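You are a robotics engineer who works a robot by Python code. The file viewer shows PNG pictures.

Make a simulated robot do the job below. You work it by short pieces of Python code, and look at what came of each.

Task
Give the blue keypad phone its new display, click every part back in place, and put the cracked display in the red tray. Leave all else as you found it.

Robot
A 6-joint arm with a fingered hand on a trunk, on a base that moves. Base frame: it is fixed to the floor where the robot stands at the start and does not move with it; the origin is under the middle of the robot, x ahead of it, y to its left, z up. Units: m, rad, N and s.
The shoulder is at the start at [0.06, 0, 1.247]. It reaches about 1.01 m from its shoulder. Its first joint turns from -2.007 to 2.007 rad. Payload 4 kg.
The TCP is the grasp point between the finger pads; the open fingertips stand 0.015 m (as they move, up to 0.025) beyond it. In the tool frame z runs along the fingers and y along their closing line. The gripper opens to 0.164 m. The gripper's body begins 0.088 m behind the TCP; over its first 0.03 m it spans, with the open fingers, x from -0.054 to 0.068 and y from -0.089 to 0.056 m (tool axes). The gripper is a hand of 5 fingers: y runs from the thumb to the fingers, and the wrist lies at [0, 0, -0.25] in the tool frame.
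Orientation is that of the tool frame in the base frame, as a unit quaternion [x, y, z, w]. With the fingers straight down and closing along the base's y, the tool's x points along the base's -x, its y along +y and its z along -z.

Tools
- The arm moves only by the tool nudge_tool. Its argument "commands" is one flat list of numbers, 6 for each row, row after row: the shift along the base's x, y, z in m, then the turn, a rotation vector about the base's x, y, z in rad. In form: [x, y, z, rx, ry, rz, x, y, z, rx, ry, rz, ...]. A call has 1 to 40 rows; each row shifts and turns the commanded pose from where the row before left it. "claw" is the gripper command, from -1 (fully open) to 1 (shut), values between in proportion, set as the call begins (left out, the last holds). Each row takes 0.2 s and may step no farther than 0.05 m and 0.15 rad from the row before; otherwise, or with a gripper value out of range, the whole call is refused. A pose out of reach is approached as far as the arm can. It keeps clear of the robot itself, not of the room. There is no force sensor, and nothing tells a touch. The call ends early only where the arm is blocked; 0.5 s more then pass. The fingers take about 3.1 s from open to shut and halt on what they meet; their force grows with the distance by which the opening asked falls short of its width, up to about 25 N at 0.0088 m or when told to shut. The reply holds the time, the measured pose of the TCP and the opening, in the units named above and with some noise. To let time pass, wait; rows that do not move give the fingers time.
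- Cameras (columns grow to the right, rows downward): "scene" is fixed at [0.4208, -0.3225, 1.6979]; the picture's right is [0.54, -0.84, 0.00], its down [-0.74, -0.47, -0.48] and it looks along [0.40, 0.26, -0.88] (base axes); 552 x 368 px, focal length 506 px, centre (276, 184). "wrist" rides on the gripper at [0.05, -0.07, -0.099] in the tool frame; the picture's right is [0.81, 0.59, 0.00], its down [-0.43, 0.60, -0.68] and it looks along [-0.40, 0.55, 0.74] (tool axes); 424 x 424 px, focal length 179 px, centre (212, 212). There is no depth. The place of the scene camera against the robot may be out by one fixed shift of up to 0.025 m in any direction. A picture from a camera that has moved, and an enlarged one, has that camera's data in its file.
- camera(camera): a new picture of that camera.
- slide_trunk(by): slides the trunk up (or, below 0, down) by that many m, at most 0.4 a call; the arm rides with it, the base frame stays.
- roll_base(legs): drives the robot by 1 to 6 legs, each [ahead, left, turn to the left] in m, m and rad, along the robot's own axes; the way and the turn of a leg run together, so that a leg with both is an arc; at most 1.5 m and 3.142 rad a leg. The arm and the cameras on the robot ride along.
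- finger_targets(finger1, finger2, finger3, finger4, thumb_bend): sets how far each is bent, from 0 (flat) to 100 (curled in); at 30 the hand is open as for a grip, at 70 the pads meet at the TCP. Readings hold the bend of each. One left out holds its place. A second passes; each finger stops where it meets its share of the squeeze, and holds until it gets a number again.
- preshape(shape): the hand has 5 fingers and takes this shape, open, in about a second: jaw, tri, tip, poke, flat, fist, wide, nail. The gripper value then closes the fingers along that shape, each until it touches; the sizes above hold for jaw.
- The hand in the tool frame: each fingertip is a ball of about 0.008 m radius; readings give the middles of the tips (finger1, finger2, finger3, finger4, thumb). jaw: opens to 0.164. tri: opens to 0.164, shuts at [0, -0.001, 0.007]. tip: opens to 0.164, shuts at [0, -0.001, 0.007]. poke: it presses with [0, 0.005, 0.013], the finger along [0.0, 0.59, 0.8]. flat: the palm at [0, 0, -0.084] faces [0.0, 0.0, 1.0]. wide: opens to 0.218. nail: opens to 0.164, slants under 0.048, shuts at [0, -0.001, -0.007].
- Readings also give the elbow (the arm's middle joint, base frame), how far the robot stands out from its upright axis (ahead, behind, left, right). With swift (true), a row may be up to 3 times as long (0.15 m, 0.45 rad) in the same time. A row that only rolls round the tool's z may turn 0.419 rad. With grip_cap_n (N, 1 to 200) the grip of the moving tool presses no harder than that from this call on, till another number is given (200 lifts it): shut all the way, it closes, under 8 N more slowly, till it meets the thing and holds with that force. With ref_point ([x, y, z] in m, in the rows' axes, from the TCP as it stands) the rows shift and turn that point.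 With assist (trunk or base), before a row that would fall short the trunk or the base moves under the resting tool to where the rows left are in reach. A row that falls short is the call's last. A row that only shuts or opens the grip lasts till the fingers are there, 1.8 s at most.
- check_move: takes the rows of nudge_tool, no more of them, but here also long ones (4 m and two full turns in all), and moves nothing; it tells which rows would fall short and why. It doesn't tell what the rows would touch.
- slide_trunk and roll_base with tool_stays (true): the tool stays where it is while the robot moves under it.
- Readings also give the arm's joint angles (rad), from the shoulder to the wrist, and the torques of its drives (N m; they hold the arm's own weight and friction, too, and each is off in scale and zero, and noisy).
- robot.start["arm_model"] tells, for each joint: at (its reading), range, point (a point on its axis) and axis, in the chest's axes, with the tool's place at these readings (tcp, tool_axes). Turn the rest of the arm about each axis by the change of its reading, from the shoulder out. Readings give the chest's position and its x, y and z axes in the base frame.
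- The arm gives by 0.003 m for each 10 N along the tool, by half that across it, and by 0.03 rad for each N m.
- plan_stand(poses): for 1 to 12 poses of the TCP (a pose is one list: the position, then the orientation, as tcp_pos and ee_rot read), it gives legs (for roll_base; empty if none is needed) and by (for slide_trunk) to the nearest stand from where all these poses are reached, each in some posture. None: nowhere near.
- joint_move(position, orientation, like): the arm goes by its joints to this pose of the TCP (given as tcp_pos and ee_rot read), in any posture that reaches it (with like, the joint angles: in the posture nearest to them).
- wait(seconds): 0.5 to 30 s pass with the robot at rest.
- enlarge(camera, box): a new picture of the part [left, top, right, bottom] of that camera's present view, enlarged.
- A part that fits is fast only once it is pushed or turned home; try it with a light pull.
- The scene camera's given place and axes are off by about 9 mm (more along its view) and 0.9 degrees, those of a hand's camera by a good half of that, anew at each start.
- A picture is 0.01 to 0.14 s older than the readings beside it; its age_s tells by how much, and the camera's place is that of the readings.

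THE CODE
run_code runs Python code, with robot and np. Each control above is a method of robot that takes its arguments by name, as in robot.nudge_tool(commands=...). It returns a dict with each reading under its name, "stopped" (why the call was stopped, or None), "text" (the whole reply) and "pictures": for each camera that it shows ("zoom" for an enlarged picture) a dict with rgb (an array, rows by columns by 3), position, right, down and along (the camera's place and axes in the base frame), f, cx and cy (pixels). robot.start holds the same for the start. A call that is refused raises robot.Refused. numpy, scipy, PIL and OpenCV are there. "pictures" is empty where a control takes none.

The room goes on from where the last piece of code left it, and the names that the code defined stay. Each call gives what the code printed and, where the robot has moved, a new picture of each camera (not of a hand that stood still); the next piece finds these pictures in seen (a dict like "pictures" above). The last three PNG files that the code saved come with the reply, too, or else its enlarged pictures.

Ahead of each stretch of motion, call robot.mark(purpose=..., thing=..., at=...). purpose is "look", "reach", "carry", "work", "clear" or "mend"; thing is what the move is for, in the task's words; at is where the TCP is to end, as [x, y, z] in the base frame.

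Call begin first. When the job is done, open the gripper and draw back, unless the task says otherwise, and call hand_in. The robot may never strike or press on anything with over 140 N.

Request:
begin()

```text
The code runs in /workdir/runs/start0.
clock: 0.0
tcp_pos: [0.4036, -0.2623, 1.0367]
ee_rot: [0.0, 1.0, 0.0, 0.0]
finger_gap: 0.1642
shape: jaw
bend: [30.0, 30.0, 30.0, 30.0, 30.0]
fingertips: [[0.0847, -0.0281, 0.0072], [0.0529, 0.073, 0.007], [-0.0526, 0.0732, 0.0074], [-0.0846, -0.0283, 0.0077], [0.0005, -0.0904, 0.0068]]
joint angles: [0.656, 0.3, 0.0, 2.142, 0.0, 0.7, -2.227]
joint torques: [0.06, -16.18, -0.6, -7.28, -0.09, 0.02, 0.13]
elbow: [0.1714, -0.086, 1.5701]
trunk travel left (down, up): [-0.775, 0.215]
robot x, y, heading: [0.0009, -0.0012, 0.002]
stands out: [0.5, 0.308, 0.308, 0.363]
chest position: [0.0011, 0.0002, 1.2467]
chest axes: [[1.0, 0.0, -0.0009], [0.0, 1.0, 0.0001], [0.0009, -0.0001, 1.0]]
at 0 s; pictures: scene, wrist
```

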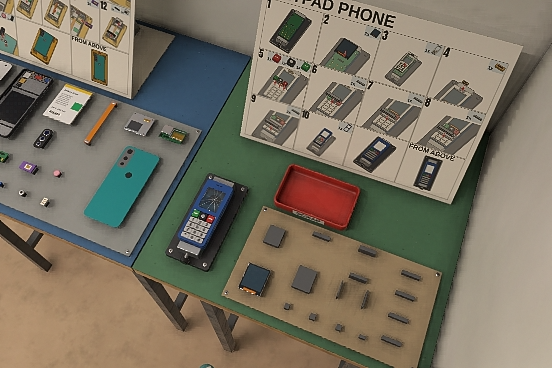

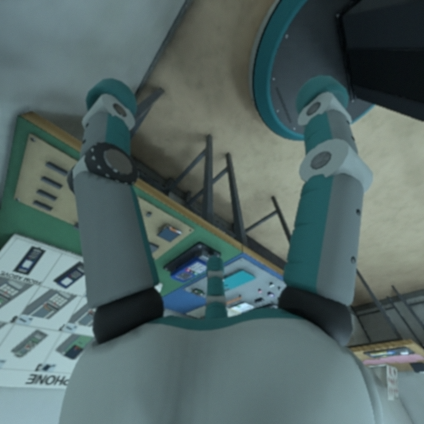

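```python
from PIL import Image
print(robot.start.keys())
print(robot.start['arm_model'])
def save(p,name):
    Image.fromarray(p['rgb']).save(name)
for i,b in enumerate([[240,0,390,100],[370,20,520,120],[240,70,390,170]]):
    r=robot.enlarge(camera='scene',box=b)
    p=r['pictures']['zoom']; print(p['rgb'].shape,{k:v for k,v in p.items() if k!='rgb'})
    save(p,f'z{i}.png')
```

```text
dict_keys(['stopped', 'text', 'clock', 'tcp_pos', 'ee_rot', 'finger_gap', 'shape', 'bend', 'fingertips', 'joint angles', 'joint torques', 'elbow', 'trunk travel left (down, up)', 'robot x, y, heading', 'stands out', 'chest position', 'chest axes', 'pictures', 'arm_model'])
{'at': [0.65677, 0.2995, 0.0, 2.14134, 0.0, 0.70075, -2.22756], 'range': [[-1.95477, 1.95477], [-0.31416, 2.70526], [0.0, 0.0], [0.03491, 2.56563], [-2.86234, 2.86234], [-1.41372, 1.41372], [-3.00197, 3.00197]], 'point': [[0.059, 0.0001, -0.0996], [0.0589, 0.0001, 0.0004], [0.0836, -0.0189, 0.1015], [0.1705, -0.0861, 0.3261], [0.2602, -0.1552, 0.2524], [0.4008, -0.2635, 0.0424], [0.4009, -0.2635, -0.0276]], 'axis': [[0.0009, -0.0001, -1.0], [0.6105, 0.792, 0.0005], [0.0, 0.0, 0.0], [0.6105, 0.792, 0.0005], [0.5113, -0.3937, -0.7639], [0.6105, 0.792, 0.0004], [0.0009, -0.0002, -1.0]], 'slides': [False, False, False, False, False, False, False], 'tcp': [0.401, -0.2635, -0.2076], 'tool_axes': [[-1.0, 0.0, -0.0009], [0.0, 1.0, -0.0002], [0.0009, -0.0002, -1.0]]}
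(368, 552, 3) {'position': array([ 0.4208, -0.3225,  1.6979]), 'right': array([ 0.5395, -0.842 ,  0.    ]), 'down': array([-0.7388, -0.4734, -0.4797]), 'along': array([ 0.4039,  0.2588, -0.8774]), 'f': 1860.4, 'cx': 132.5, 'cy': 677.1, 'age_s': 0.033}
(368, 552, 3) {'position': array([ 0.4208, -0.3225,  1.6979]), 'right': array([ 0.5395, -0.842 ,  0.    ]), 'down': array([-0.7388, -0.4734, -0.4797]), 'along': array([ 0.4039,  0.2588, -0.8774]), 'f': 1860.4, 'cx': -345.9, 'cy': 603.5, 'age_s': 0.033}
(368, 552, 3) {'position': array([ 0.4208, -0.3225,  1.6979]), 'right': array([ 0.5395, -0.842 ,  0.    ]), 'down': array([-0.7388, -0.4734, -0.4797]), 'along': array([ 0.4039,  0.2588, -0.8774]), 'f': 1860.4, 'cx': 132.5, 'cy': 419.5, 'age_s': 0.033}
at 0 s; pictures: z0.png, z1.png, z2.png
```

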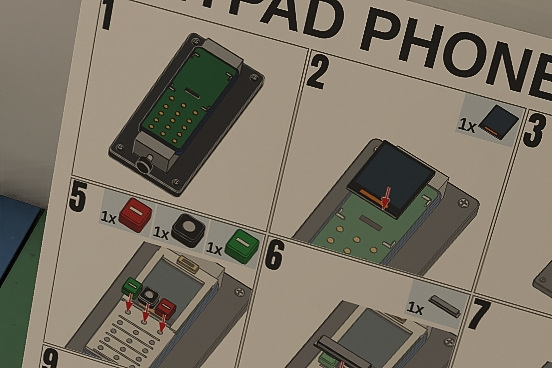

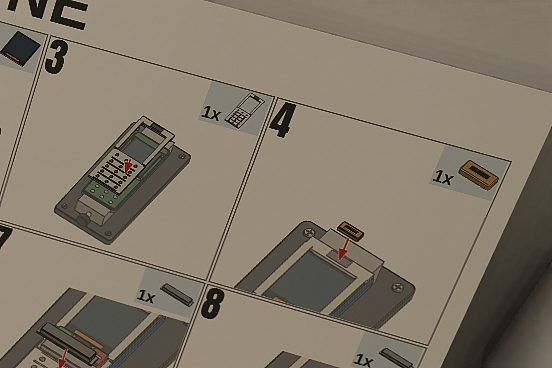

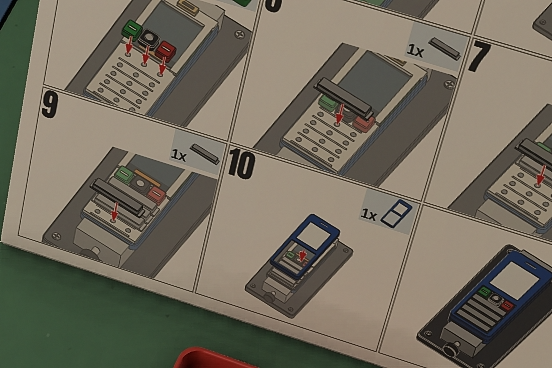

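```python
def zoom(cam,b,name=None):
    r=robot.enlarge(camera=cam,box=b)
    p=r['pictures']['zoom']
    if name: save(p,name)
    return p
zoom('scene',[135,165,285,275],'z0.png')
zoom('scene',[215,200,365,300],'z1.png')
zoom('scene',[300,260,450,368],'z2.png');
```

```text
at 0 s; pictures: z0.png, z1.png, z2.png
```

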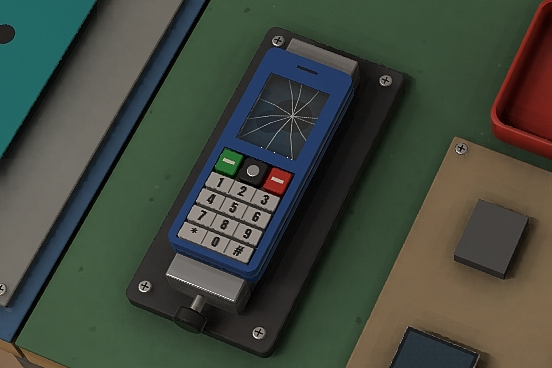

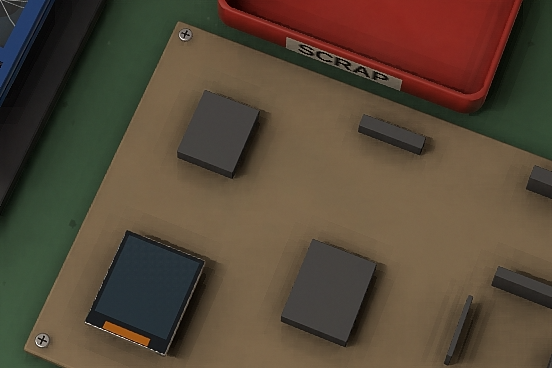

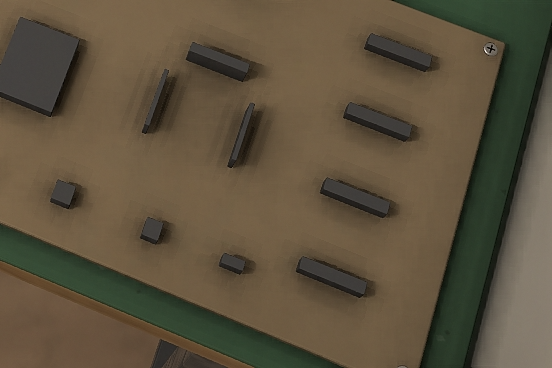

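```python
zoom('scene',[350,100,500,200],'z0.png')
zoom('scene',[165,170,255,230],'z1.png')
zoom('scene',[155,210,245,270],'z2.png');
```

```text
at 0 s; pictures: z0.png, z1.png, z2.png
```

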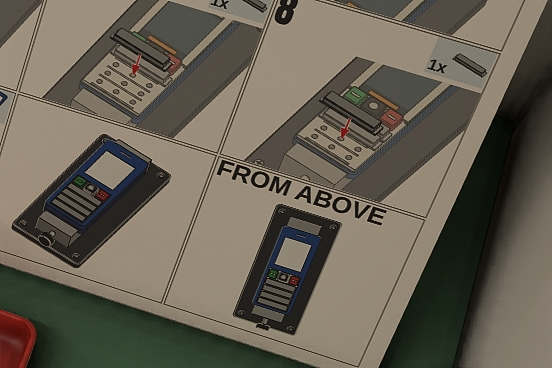

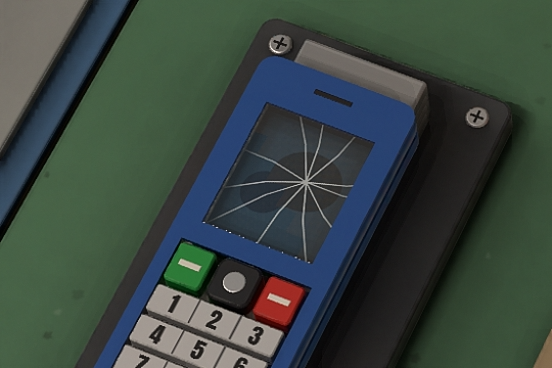

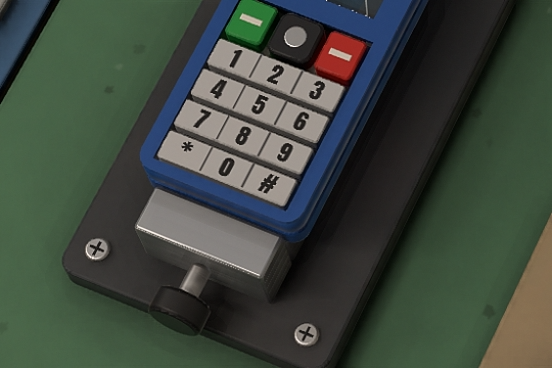

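```python
zoom('scene',[252,0,342,60],'z0.png')
zoom('scene',[305,20,395,80],'z1.png')
zoom('scene',[365,30,455,90],'z2.png');
```

```text
at 0 s; pictures: z0.png, z1.png, z2.png
```

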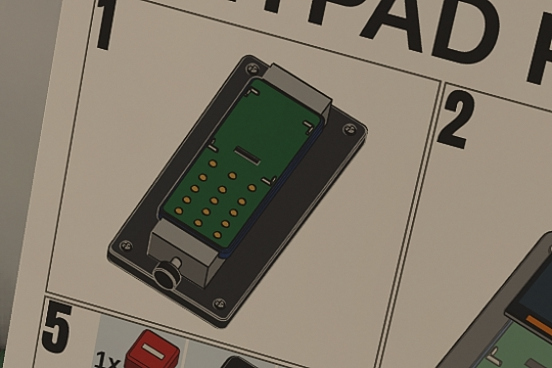

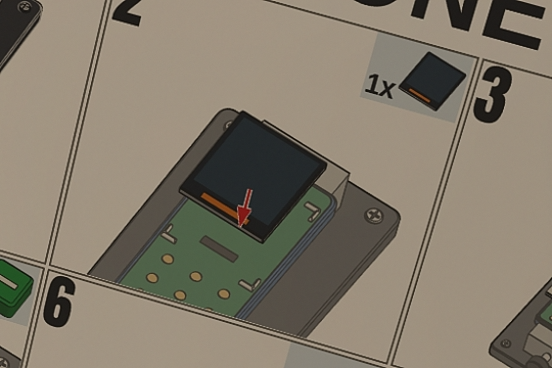

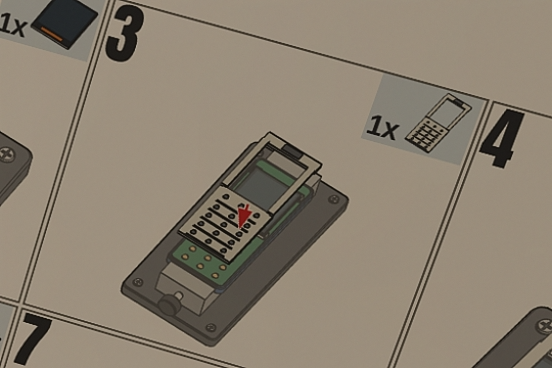

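```python
zoom('scene',[425,50,515,110],'z0.png')
zoom('scene',[245,45,335,105],'z1.png')
zoom('scene',[295,63,385,123],'z2.png');
```

```text
at 0 s; pictures: z0.png, z1.png, z2.png
```

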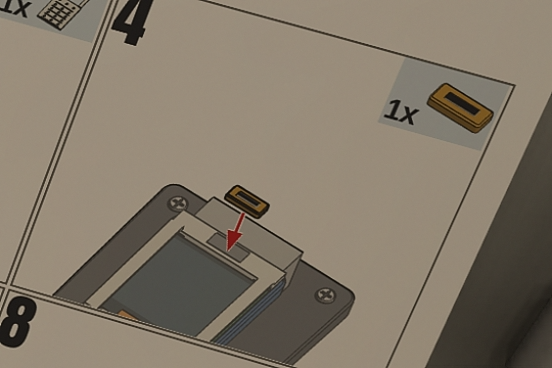

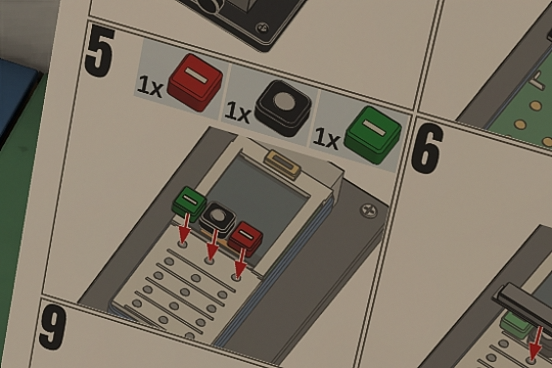

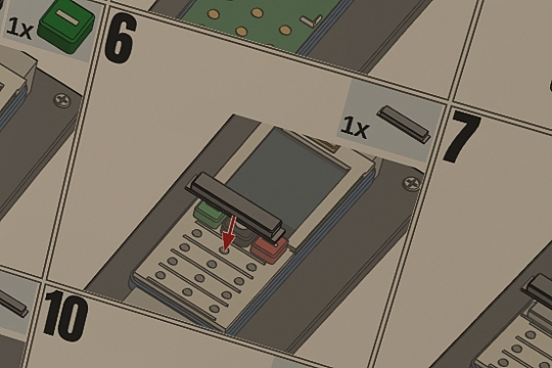

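```python
zoom('scene',[235,95,325,155],'z0.png')
zoom('scene',[290,105,380,165],'z1.png')
zoom('scene',[375,135,465,195],'z2.png');
```

```text
at 0 s; pictures: z0.png, z1.png, z2.png
```

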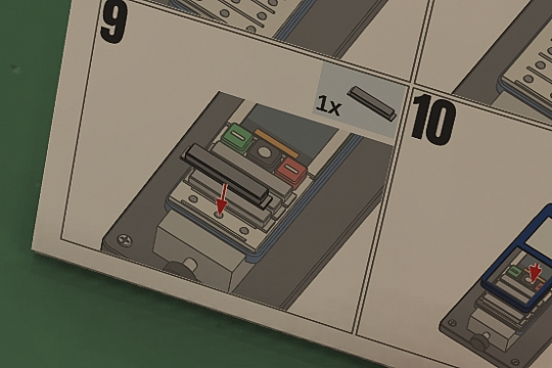

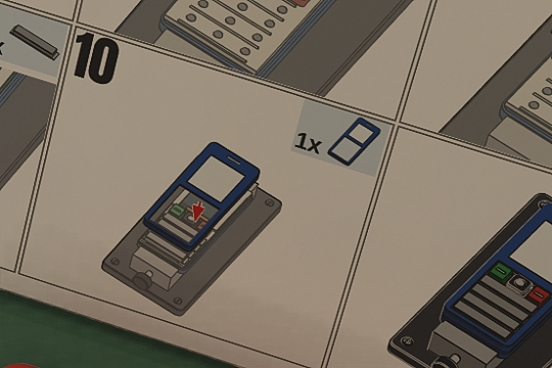

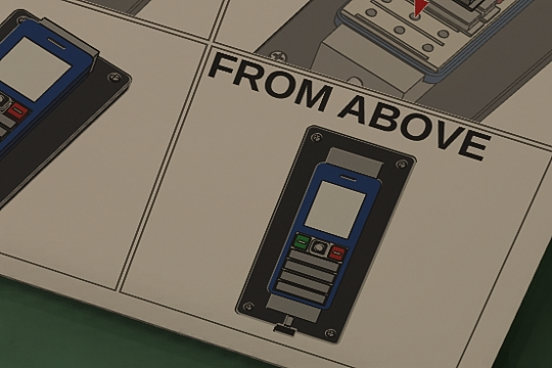

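```python
import cv2
from scipy.spatial.transform import Rotation as Rot
S0=robot.start['pictures']['scene']; W0=robot.start['pictures']['wrist']
print({k:v for k,v in S0.items() if k!='rgb'}); print({k:v for k,v in W0.items() if k!='rgb'})
def ray(p,u,v):
    d=p['along']+p['right']*(u-p['cx'])/p['f']+p['down']*(v-p['cy'])/p['f']
    return np.array(p['position']),d/np.linalg.norm(d)
def onz(p,u,v,z):
    o,d=ray(p,u,v); return o+d*(z-o[2])/d[2]
def proj(p,X):
    X=np.asarray(X,float)-p['position']
    z=X@p['along']
    return np.stack([p['cx']+p['f']*(X@p['right'])/z,p['cy']+p['f']*(X@p['down'])/z],-1)
def tri(obs):
    A=np.zeros((3,3));b=np.zeros(3)
    for p,u,v in obs:
        o,d=ray(p,u,v);M=np.eye(3)-np.outer(d,d);A+=M;b+=M@o
    X=np.linalg.solve(A,b)
    return X,[np.round(proj(p,X)-[u,v],1) for p,u,v in obs]
w1=zoom('wrist',[140,200,240,300],'z0.png')
w2=zoom('wrist',[0,110,130,240],'z1.png')
print(w1['rgb'].shape)
```

```text
{'position': array([ 0.4208, -0.3225,  1.6979]), 'right': array([ 0.5395, -0.842 ,  0.    ]), 'down': array([-0.7388, -0.4734, -0.4797]), 'along': array([ 0.4039,  0.2588, -0.8774]), 'f': 505.5, 'cx': 276.0, 'cy': 184.0, 'age_s': 0.033}
{'position': array([ 0.3519, -0.332 ,  1.137 ]), 'right': array([-8.089e-01,  5.880e-01,  5.000e-04]), 'down': array([0.4334, 0.5957, 0.6762]), 'along': array([ 0.3973,  0.5472, -0.7367]), 'f': 178.6, 'cx': 212.0, 'cy': 212.0, 'age_s': 0.025}
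(424, 424, 3)
at 0 s; pictures: z0.png, z1.png
```

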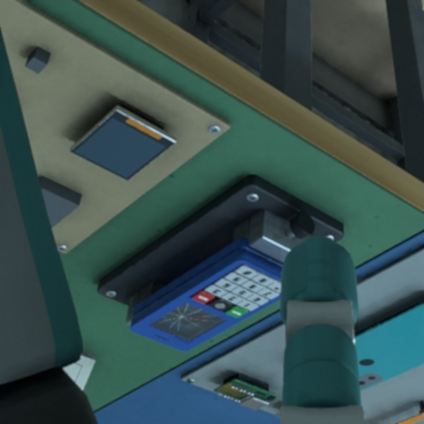

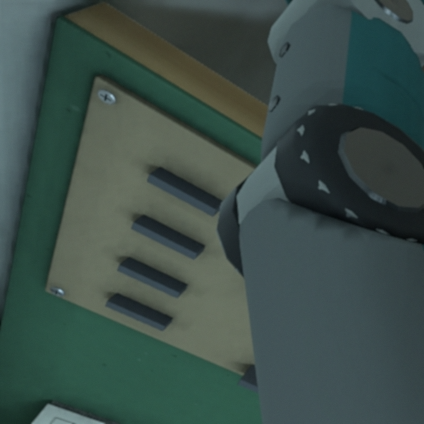

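```python
sA=zoom('scene',[135,165,285,275]); sB=zoom('scene',[215,200,365,300]); sC=zoom('scene',[300,260,450,368])
print('mat screw near left',tri([(sB,42,341),(w1,214,129)]))
print('mat screw far left',tri([(sB,185,35),(w1,63,248)]))
print('mat screw far right',tri([(sC,490,49),(w2,58,292)]))
print('holder screw near right',tri([(sA,259,333),(w1,253,197)]))
print('holder screw far right',tri([(sA,385,80),(w1,111,294)]))
print('red key',tri([(sA,278,179),(w1,204,297)]))
print('green key',tri([(sA,229,162),(w1,236,311)]))
print('crack',tri([(sA,292,117),(w1,180,316)]))
print('orange',tri([(sB,127,334),(w1,144,128)]))
```

```text
mat screw near left (array([ 0.58101041, -0.11263434,  0.85875521]), [array([-13.9,   2.1]), array([-11.5,  -2. ])])
mat screw far left (array([ 0.74973492, -0.0770713 ,  0.85026265]), [array([-18.3,  -0.1]), array([-13.8,  -3. ])])
mat screw far right (array([ 0.81408208, -0.39416307,  0.84648925]), [array([-22.3, -13.3]), array([-24.4, -12.4])])
holder screw near right (array([ 0.60100522, -0.05313433,  0.86043149]), [array([-12. ,   2.6]), array([-10.4,  -1.3])])
holder screw far right (array([ 0.76116226, -0.01940677,  0.85431998]), [array([-14.8,   0.8]), array([-11.7,  -2.1])])
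red key (array([ 0.66830599, -0.01844682,  0.88765245]), [array([-14.1,   2.2]), array([-11.6,  -1.5])])
green key (array([0.66289453, 0.00841845, 0.88741167]), [array([-12. ,   2.3]), array([-9.7, -1.1])])
crack (array([ 0.70465916, -0.00117284,  0.88164956]), [array([-12.5,   1.6]), array([-10. ,  -1.4])])
orange (array([ 0.60238225, -0.14454209,  0.86897264]), [array([-16.5,   0.9]), array([-14.1,  -3.2])])
at 0 s; pictures: 022_zoom.png, 023_zoom.png, 024_zoom.png
```

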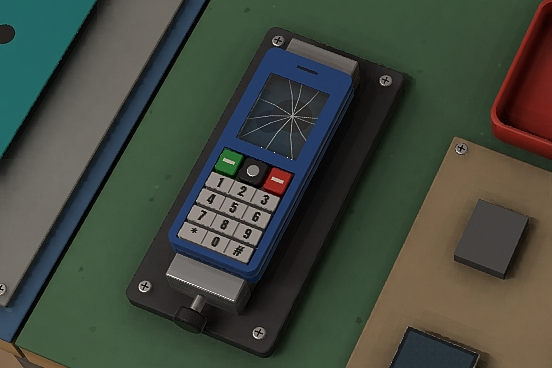

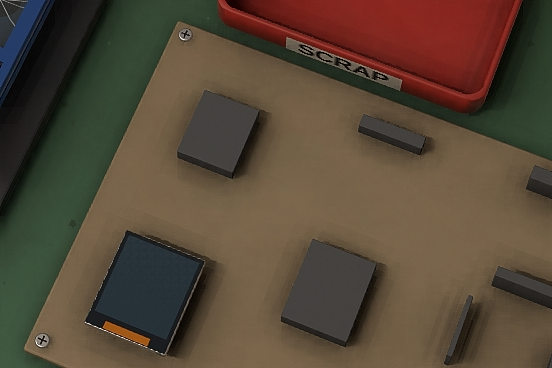

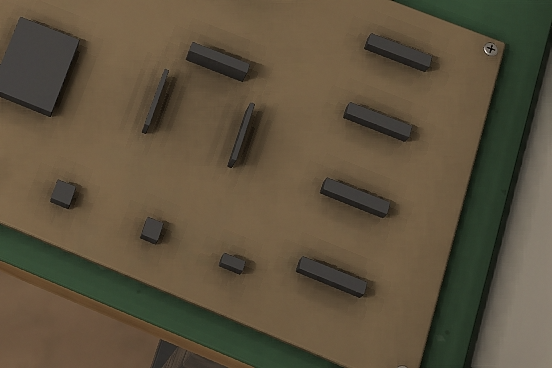

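```python
def ortho(p,z,x0,x1,y0,y1,res=0.0005,grid=0.02,name=None):
    # up = +x, left = +y
    xs=np.arange(x1,x0,-res); ys=np.arange(y1,y0,-res)
    X,Y=np.meshgrid(xs,ys,indexing='ij')
    P=np.stack([X,Y,np.full_like(X,z)],-1)
    uv=proj(p,P).astype(np.float32)
    im=cv2.remap(np.ascontiguousarray(p['rgb']),uv[...,0]-0.5,uv[...,1]-0.5,cv2.INTER_CUBIC)
    if grid:
        for gx in np.arange(np.ceil(x0/grid)*grid,x1,grid):
            r=int(round((x1-gx)/res)); cv2.line(im,(0,r),(8,r),(255,255,0),1); cv2.putText(im,'%.3f'%gx,(10,r+4),0,0.35,(255,255,0),1)
        for gy in np.arange(np.ceil(y0/grid)*grid,y1,grid):
            c=int(round((y1-gy)/res)); cv2.line(im,(c,0),(c,8),(255,255,0),1); cv2.putText(im,'%.2f'%gy,(c-14,20),0,0.35,(255,255,0),1)
    if name: Image.fromarray(im).save(name)
    return im
big=zoom('scene',[150,150,460,368])
ortho(big,0.865,0.5,0.92,-0.48,0.1,0.0006,0.04,'z0.png');
```

```text
at 0 s; pictures: z0.png
```

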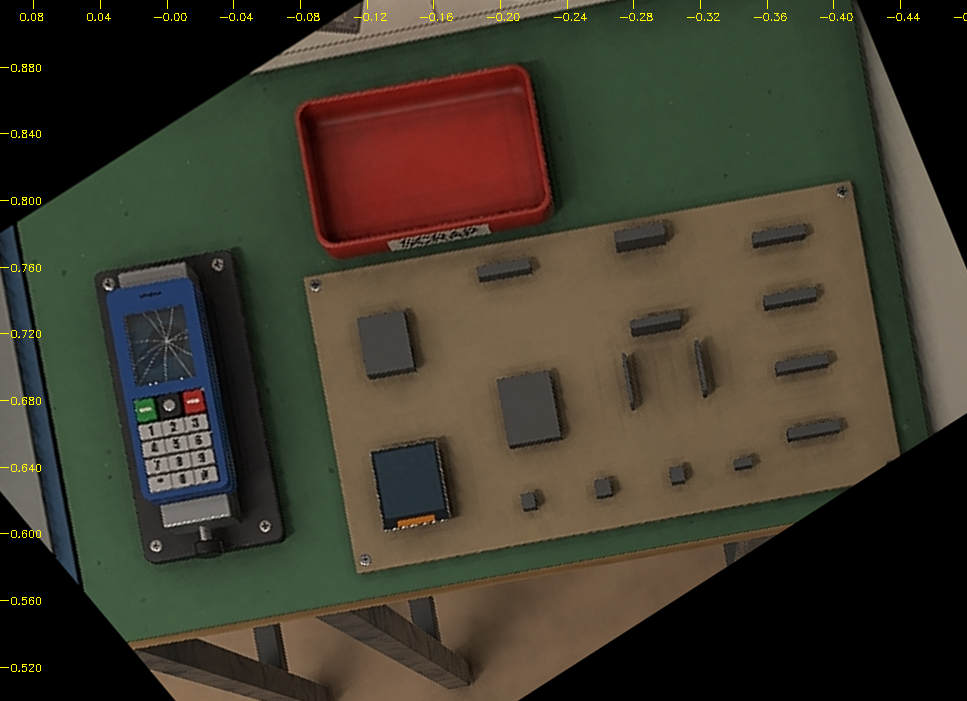

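```python
for i in range(4):
    r=robot.camera(camera='wrist')
    print(r.keys() if i==0 else '', r.get('tcp_pos'), r.get('ee_rot'), r['pictures']['wrist']['position'], r['pictures']['wrist']['along'])
print(r['text'])
def Rtool(yaw):  # fingers down, y closing along base y turned by yaw
    return Rot.from_euler('z',yaw)*Rot.from_quat([0,1,0,0])
for yaw in [10.5,190.5,100.5,-79.5]:
    q=Rtool(np.radians(yaw)).as_quat().tolist()
    r=robot.plan_stand(poses=[[0.68,0,0.89]+q,[0.68,0,0.98]+q,[0.78,-0.37,0.87]+q,[0.82,-0.15,0.95]+q,[0.62,-0.22,0.87]+q])
    print(yaw,r['text'])
```

```text
dict_keys(['stopped', 'text', 'taken', 'pictures']) None None [ 0.3519 -0.332   1.137 ] [ 0.3973  0.5472 -0.7367]
 None None [ 0.3519 -0.332   1.137 ] [ 0.3973  0.5472 -0.7367]
 None None [ 0.3519 -0.332   1.137 ] [ 0.3973  0.5472 -0.7367]
 None None [ 0.3519 -0.332   1.137 ] [ 0.3973  0.5472 -0.7367]
taken
10.5 legs: [[0.225, -0.075, 0.0]]
by: 0.0
190.5 legs: [[0.225, -0.075, 0.0]]
by: 0.0
100.5 legs: [[0.225, -0.15, 0.0]]
by: 0.0
-79.5 legs: [[0.225, -0.075, 0.0]]
by: 0.0
at 0 s; pictures: scene, wrist
```

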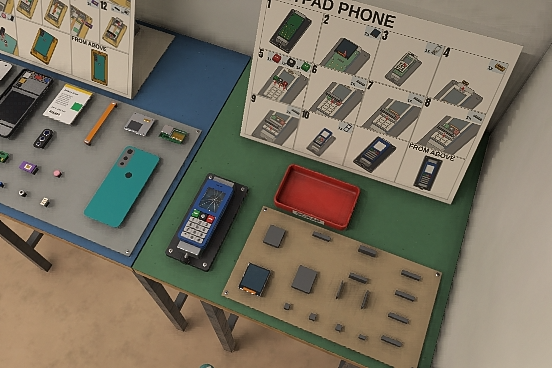

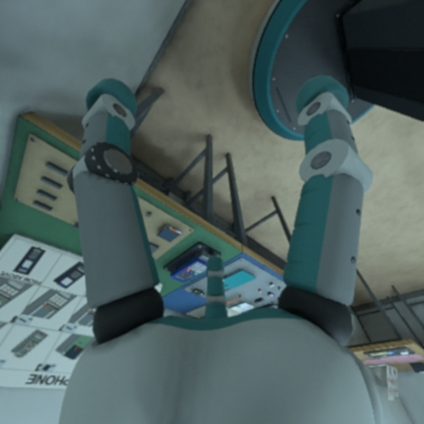

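```python
LOG=[]
def show(r):
    print('t',r['clock'],'tcp',r['tcp_pos'],'rot',r['ee_rot'],'gap',r['finger_gap'],'stopped',r['stopped'])
    print(' tips',r['fingertips'],'bend',r['bend'])
    print(' q',r['joint angles'],'tau',r['joint torques'],'chest',r['chest position'],'base',r['robot x, y, heading'])
def rec(r):
    global last
    last=r; LOG.append({k:v for k,v in r.items() if k!='pictures'}); return r
robot.mark(purpose='reach',thing='front cover of the blue keypad phone',at=[0.68,0.0,0.89])
r=rec(robot.roll_base(legs=[[0.16,0,0]])); show(r)
r=rec(robot.preshape(shape='nail')); show(r)
print(r['text'])
```

```text
t 2.0 tcp [0.5608, -0.2642, 1.0391] rot [0.0, 1.0, 0.0, -0.001] gap 0.1642 stopped None
 tips [[0.0847, -0.0281, 0.0072], [0.0529, 0.073, 0.007], [-0.0526, 0.0732, 0.0074], [-0.0846, -0.0283, 0.0077], [0.0005, -0.0904, 0.0068]] bend [30.0, 30.0, 30.0, 30.0, 30.0]
 q [0.656, 0.3, 0.0, 2.14, -0.002, 0.702, -2.227] tau [0.44, -15.75, -0.68, -7.69, -0.12, -0.08, 0.1] chest [0.1599, -0.0007, 1.2475] base [0.1594, 0.001, 0.001]
t 2.9 tcp [0.5604, -0.2643, 1.0391] rot [0.0, 1.0, 0.0, -0.001] gap 0.1642 stopped None
 tips [[0.1082, -0.0355, -0.0071], [0.0529, 0.073, 0.007], [-0.0526, 0.0732, 0.0074], [-0.1079, -0.0355, -0.007], [0.0005, -0.0904, 0.0068]] bend [10.0, 30.0, 30.0, 10.0, 22.0]
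 q [0.656, 0.3, 0.0, 2.14, 0.0, 0.702, -2.227] tau [0.36, -16.12, -0.52, -7.3, -0.17, -0.02, 0.11] chest [0.1595, -0.0007, 1.2475] base [0.1595, 0.001, 0.001]
clock: 2.9
tcp_pos: [0.5604, -0.2643, 1.0391]
ee_rot: [0.0, 1.0, 0.0, -0.001]
finger_gap: 0.1642
shape: nail
bend: [10.0, 30.0, 30.0, 10.0, 22.0]
fingertips: [[0.1082, -0.0355, -0.0071], [0.0529, 0.073, 0.007], [-0.0526, 0.0732, 0.0074], [-0.1079, -0.0355, -0.007], [0.0005, -0.0904, 0.0068]]
joint angles: [0.656, 0.3, 0.0, 2.14, 0.0, 0.702, -2.227]
joint torques: [0.36, -16.12, -0.52, -7.3, -0.17, -0.02, 0.11]
elbow: [0.3281, -0.0851, 1.5745]
trunk travel left (down, up): [-0.775, 0.215]
robot x, y, heading: [0.1595, 0.001, 0.001]
stands out: [0.524, 0.332, 0.308, 0.363]
chest position: [0.1595, -0.0007, 1.2475]
chest axes: [[1.0, 0.0, -0.0009], [0.0, 1.0, 0.0001], [0.0009, -0.0001, 1.0]]
at 3 s; pictures: scene, wrist
```

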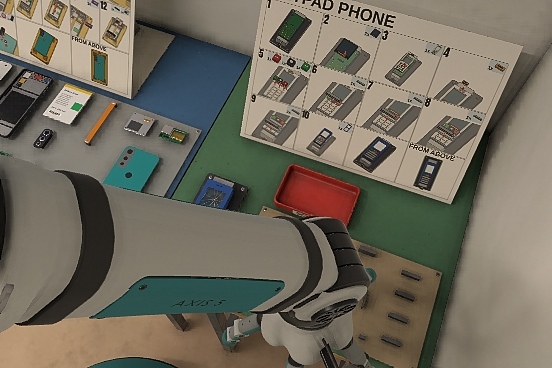

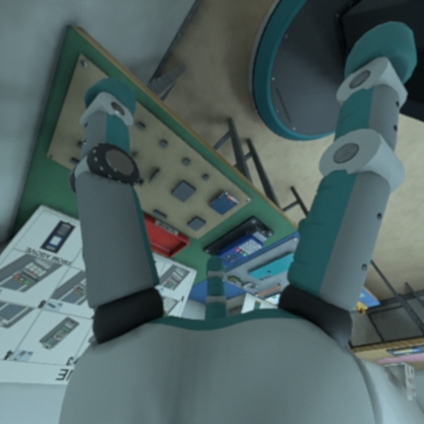

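```python
import pickle
CMD={'p':np.array([0.5604,-0.2643,1.0391]),'R':Rtool(0.0)}
def claw_of(gap): return float(np.clip(1-2*gap/0.1642,-1,1))
def rows_to(p,R,step=0.03,rstep=0.12,n=None,frm=None):
    p0,R0=(CMD['p'],CMD['R']) if frm is None else frm
    d=np.asarray(p,float)-p0; rv=(R*R0.inv()).as_rotvec()
    if n is None: n=max(1,int(np.ceil(max(np.linalg.norm(d)/step,np.linalg.norm(rv)/rstep)-1e-9)))
    return [list(d/n)+list(rv/n)]*n
def go(wps,claw=None,hold=0,quiet=False,**kw):
    # wps: list of (p,R or None,step)
    rows=[];p0,R0=CMD['p'],CMD['R']
    for w in wps:
        p=np.asarray(w[0],float);R=R0 if w[1] is None else w[1]
        rows+=rows_to(p,R,step=w[2] if len(w)>2 else 0.03,frm=(p0,R0)); p0,R0=p,R
    rows+=[[0]*6]*hold
    a=dict(commands=[float(x) for r_ in rows for x in r_],**kw)
    if claw is not None: a['claw']=float(claw)
    r=rec(robot.nudge_tool(**a))
    CMD['p'],CMD['R']=p0,R0
    if not quiet:
        show(r); print(' cmd',np.round(p0,4),'err mm',np.round((np.array(r['tcp_pos'])-p0)*1e3,1),'rot err',np.round((Rot.from_quat(r['ee_rot'])*R0.inv()).as_rotvec(),4))
    return r
VIEWS={}
def view(name,boxes=()):
    p=robot.camera(camera='wrist')['pictures']['wrist']
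    VIEWS[name]={'full':p,'read':LOG[-1],'cmd':(CMD['p'].copy(),CMD['R']),'z':[]}
    for b in boxes: VIEWS[name]['z'].append(zoom('wrist',b))
    return VIEWS[name]
def mosaic(cam,box,scale):
    # tiles of enlarged pictures put together as one pinhole picture
    x0,y0,x1,y1=box; base=robot.camera(camera=cam)['pictures'][cam]
    H,W=base['rgb'].shape[:2]; tw,th=W/scale,H/scale
    out=np.zeros((int(round((y1-y0)*scale)),int(round((x1-x0)*scale)),3),np.uint8)
    P=dict(base); P['f']=base['f']*scale; P['cx']=(base['cx']-x0)*scale; P['cy']=(base['cy']-y0)*scale
    nx=int(np.ceil((x1-x0)/(tw-2)-1e-9)); ny=int(np.ceil((y1-y0)/(th-2)-1e-9))
    for i in range(nx):
        for j in range(ny):
            a=min(x0+i*int(tw-1),W-int(np.ceil(tw))); b=min(y0+j*int(th-1),H-int(np.ceil(th)))
            z=zoom(cam,[a,b,a+tw,b+th])
            s=P['f']/z['f']
            M=np.array([[s,0,P['cx']-0.5-s*(z['cx']-0.5)],[0,s,P['cy']-0.5-s*(z['cy']-0.5)]])
            w=cv2.warpAffine(z['rgb'],M,(out.shape[1],out.shape[0]),flags=cv2.INTER_CUBIC,borderMode=cv2.BORDER_REPLICATE)
            m=cv2.warpAffine(np.ones(z['rgb'].shape[:2],np.uint8),M,(out.shape[1],out.shape[0]),flags=cv2.INTER_NEAREST)>0
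            out[m]=w[m]
    P['rgb']=out
    return P
def snap(name,box=(0,0,424,424),scale=4):
    P=mosaic('wrist',box,scale); P['read']=LOG[-1]; P['cmd']=(CMD['p'].copy(),CMD['R']); VIEWS[name]=P; return P
P=snap('v0',(0,0,424,318),4)
print(P['position'],P['right'],P['down'],P['along'])
YAW=np.radians(10.5)
r=go([([0.66,-0.20,0.99],Rtool(YAW),0.03)],claw=claw_of(0.10))
print(r['pictures'].keys())
P=snap('v1',(0,0,424,424),4); print(P['position'],P['right'],P['down'],P['along'])
save(P,'z0.png')
```

```text
[ 0.511  -0.3351  1.1373] [-8.092e-01  5.876e-01  8.000e-04] [0.4326 0.595  0.6774] [ 0.3975  0.5485 -0.7356]
t 5.2 tcp [0.6593, -0.1987, 0.9892] rot [-0.092, 0.996, 0.001, 0.0] gap 0.0998 stopped None
 tips [[0.1109, -0.0358, -0.0088], [0.0343, 0.0472, 0.0073], [-0.0344, 0.0474, 0.0069], [-0.1111, -0.0358, -0.0084], [0.0007, -0.0576, 0.006]] bend [0.0, 46.0, 46.0, 0.0, 45.0]
 q [0.428, 0.506, 0.0, 1.977, 0.003, 0.658, -2.185] tau [0.11, -19.47, -0.46, -7.29, -0.21, 0.06, 0.18] chest [0.1601, -0.0005, 1.2475] base [0.1594, 0.001, 0.001]
 cmd [ 0.66 -0.2   0.99] err mm [-0.7  1.3 -0.8] rot err [0.002  0.0002 0.001 ]
dict_keys([])
[ 0.6221 -0.2783  1.0891] [-9.026e-01  4.307e-01  7.000e-04] [0.3165 0.662  0.6795] [ 0.2921  0.6135 -0.7338]
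at 5 s; pictures: scene, wrist, z0.png
```

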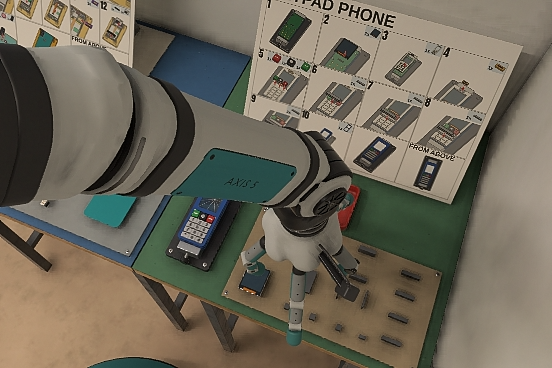

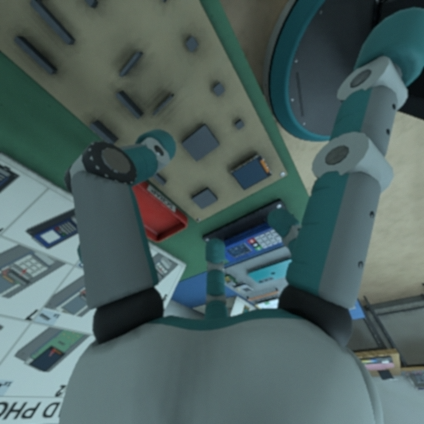

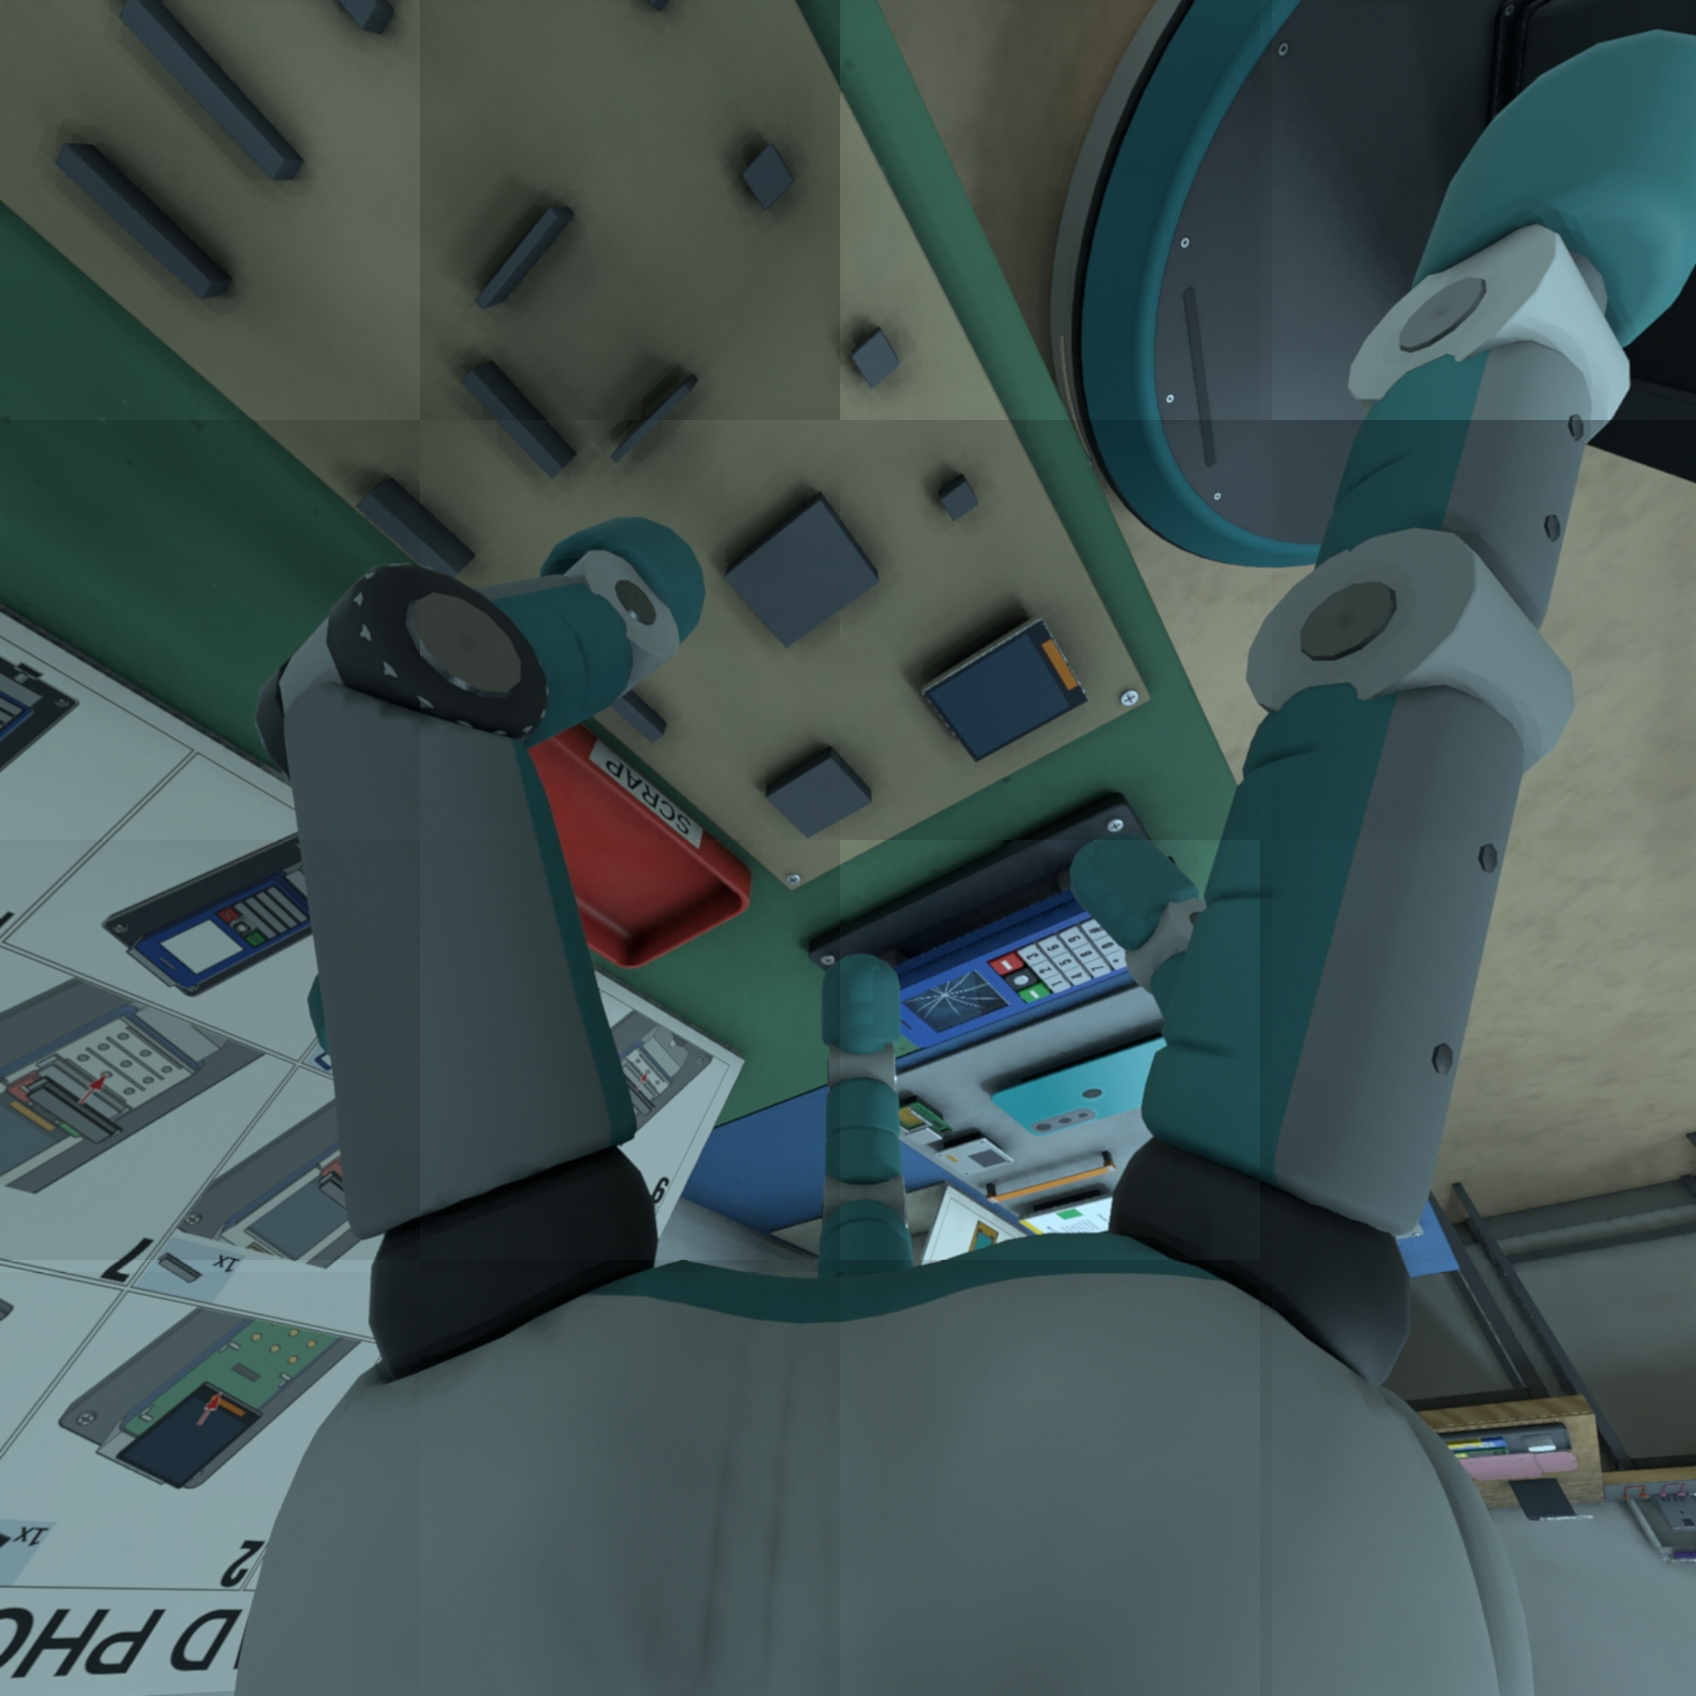

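```python
r=go([([0.675,-0.07,0.955],None,0.03)],claw=claw_of(0.075))
P=snap('v2',(0,0,424,318),5); print(P['position'],P['right'],P['down'],P['along'])
def crop(P,box,name=None,s=1.0):
    x0,y0,x1,y1=[int(v) for v in box]
    Q=dict(P); im=P['rgb'][y0:y1,x0:x1]
    if s!=1: im=cv2.resize(im,None,fx=s,fy=s,interpolation=cv2.INTER_CUBIC)
    Q['rgb']=im; Q['f']=P['f']*s; Q['cx']=(P['cx']-x0)*s; Q['cy']=(P['cy']-y0)*s
    if name: save(Q,name)
    return Q
c2=crop(P,(500,400,1800,1500),'z0.png')
```

```text
t 6.8 tcp [0.6767, -0.0697, 0.9548] rot [-0.092, 0.996, 0.001, 0.0] gap 0.0751 stopped None
 tips [[0.1132, -0.0367, -0.0102], [0.0276, 0.0373, 0.0071], [-0.0275, 0.0369, 0.0074], [-0.1131, -0.0366, -0.0116], [0.0001, -0.045, 0.0056]] bend [0.0, 52.0, 52.0, 0.0, 51.0]
 q [0.152, 0.541, 0.0, 2.047, 0.003, 0.553, -1.908] tau [0.44, -19.3, -0.61, -6.56, -0.06, 0.02, 0.11] chest [0.1597, 0.0003, 1.2466] base [0.1594, 0.001, 0.001]
 cmd [ 0.675 -0.07   0.955] err mm [ 1.7  0.3 -0.2] rot err [0.002  0.0002 0.001 ]
[ 0.6379 -0.1473  1.055 ] [-0.9017  0.4324  0.0022] [0.3193 0.6624 0.6776] [ 0.2916  0.6118 -0.7354]
at 7 s; pictures: scene, wrist, z0.png
```

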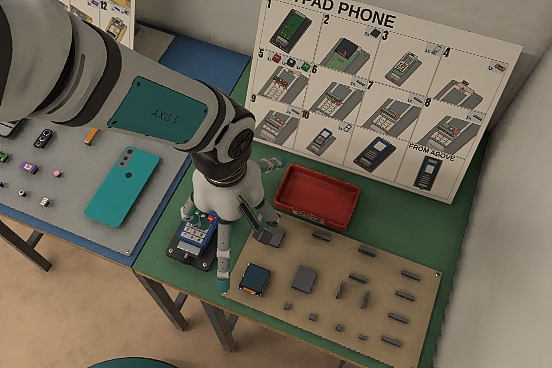

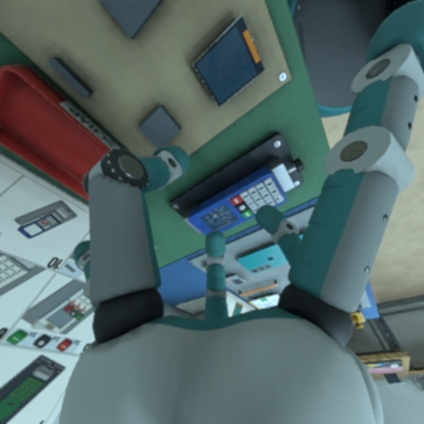

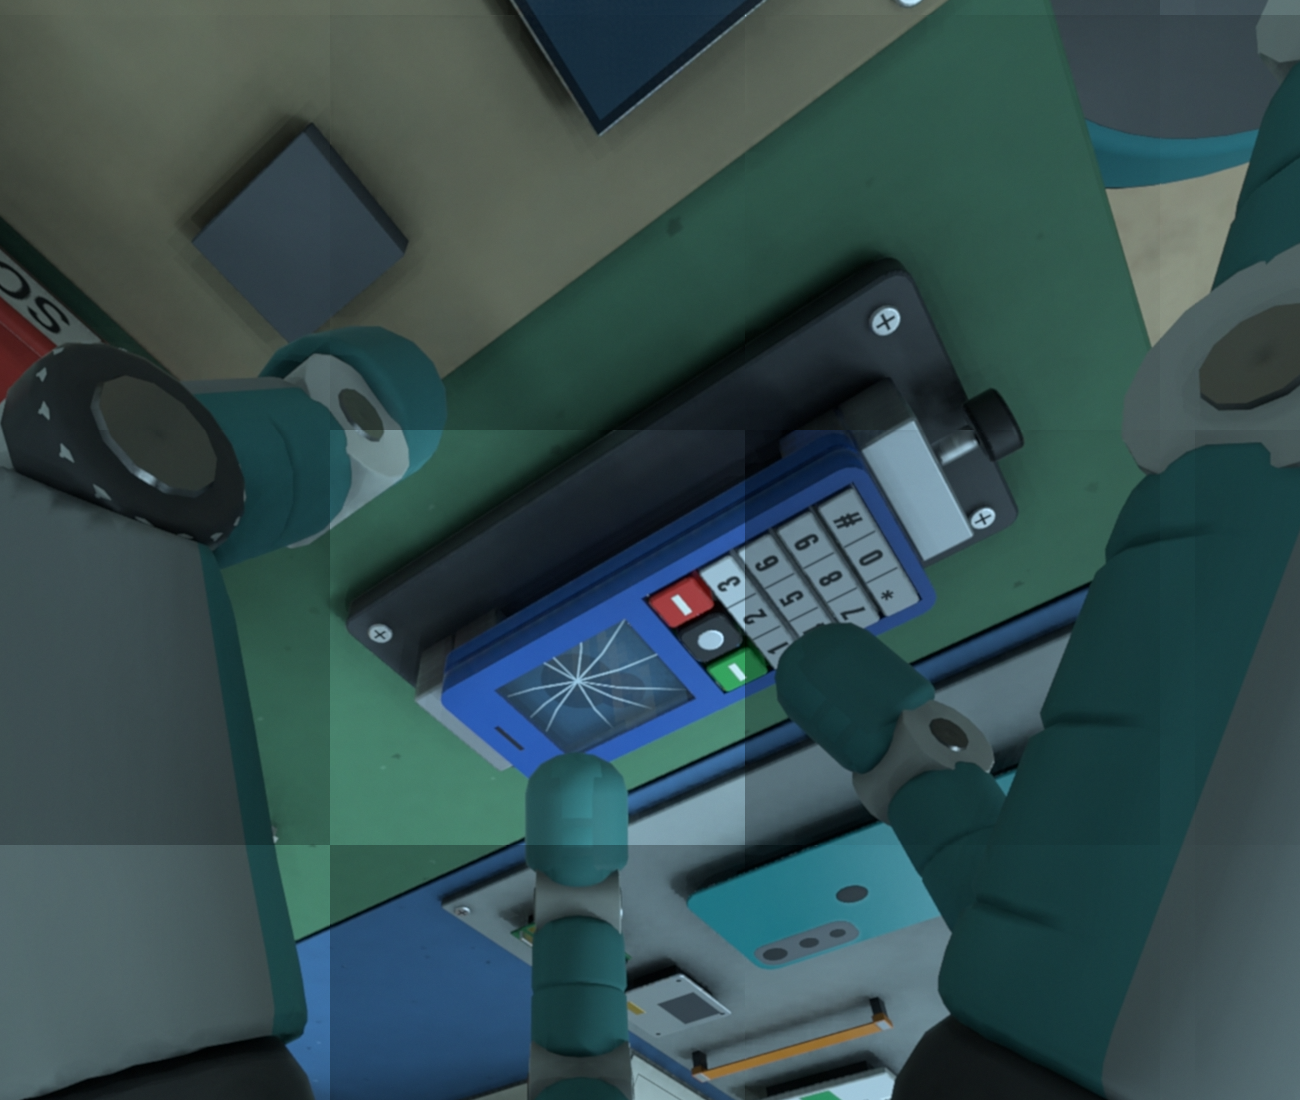

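```python
c2b=crop(VIEWS['v2'],(0,0,1600,900),'z0.png')
c0=crop(VIEWS['v0'],(200,100,1200,1150),'z1.png')
sc2=mosaic('scene',(160,160,460,368),5); save(sc2,'z2.png')
```

```text
at 7 s; pictures: z0.png, z1.png, z2.png
```

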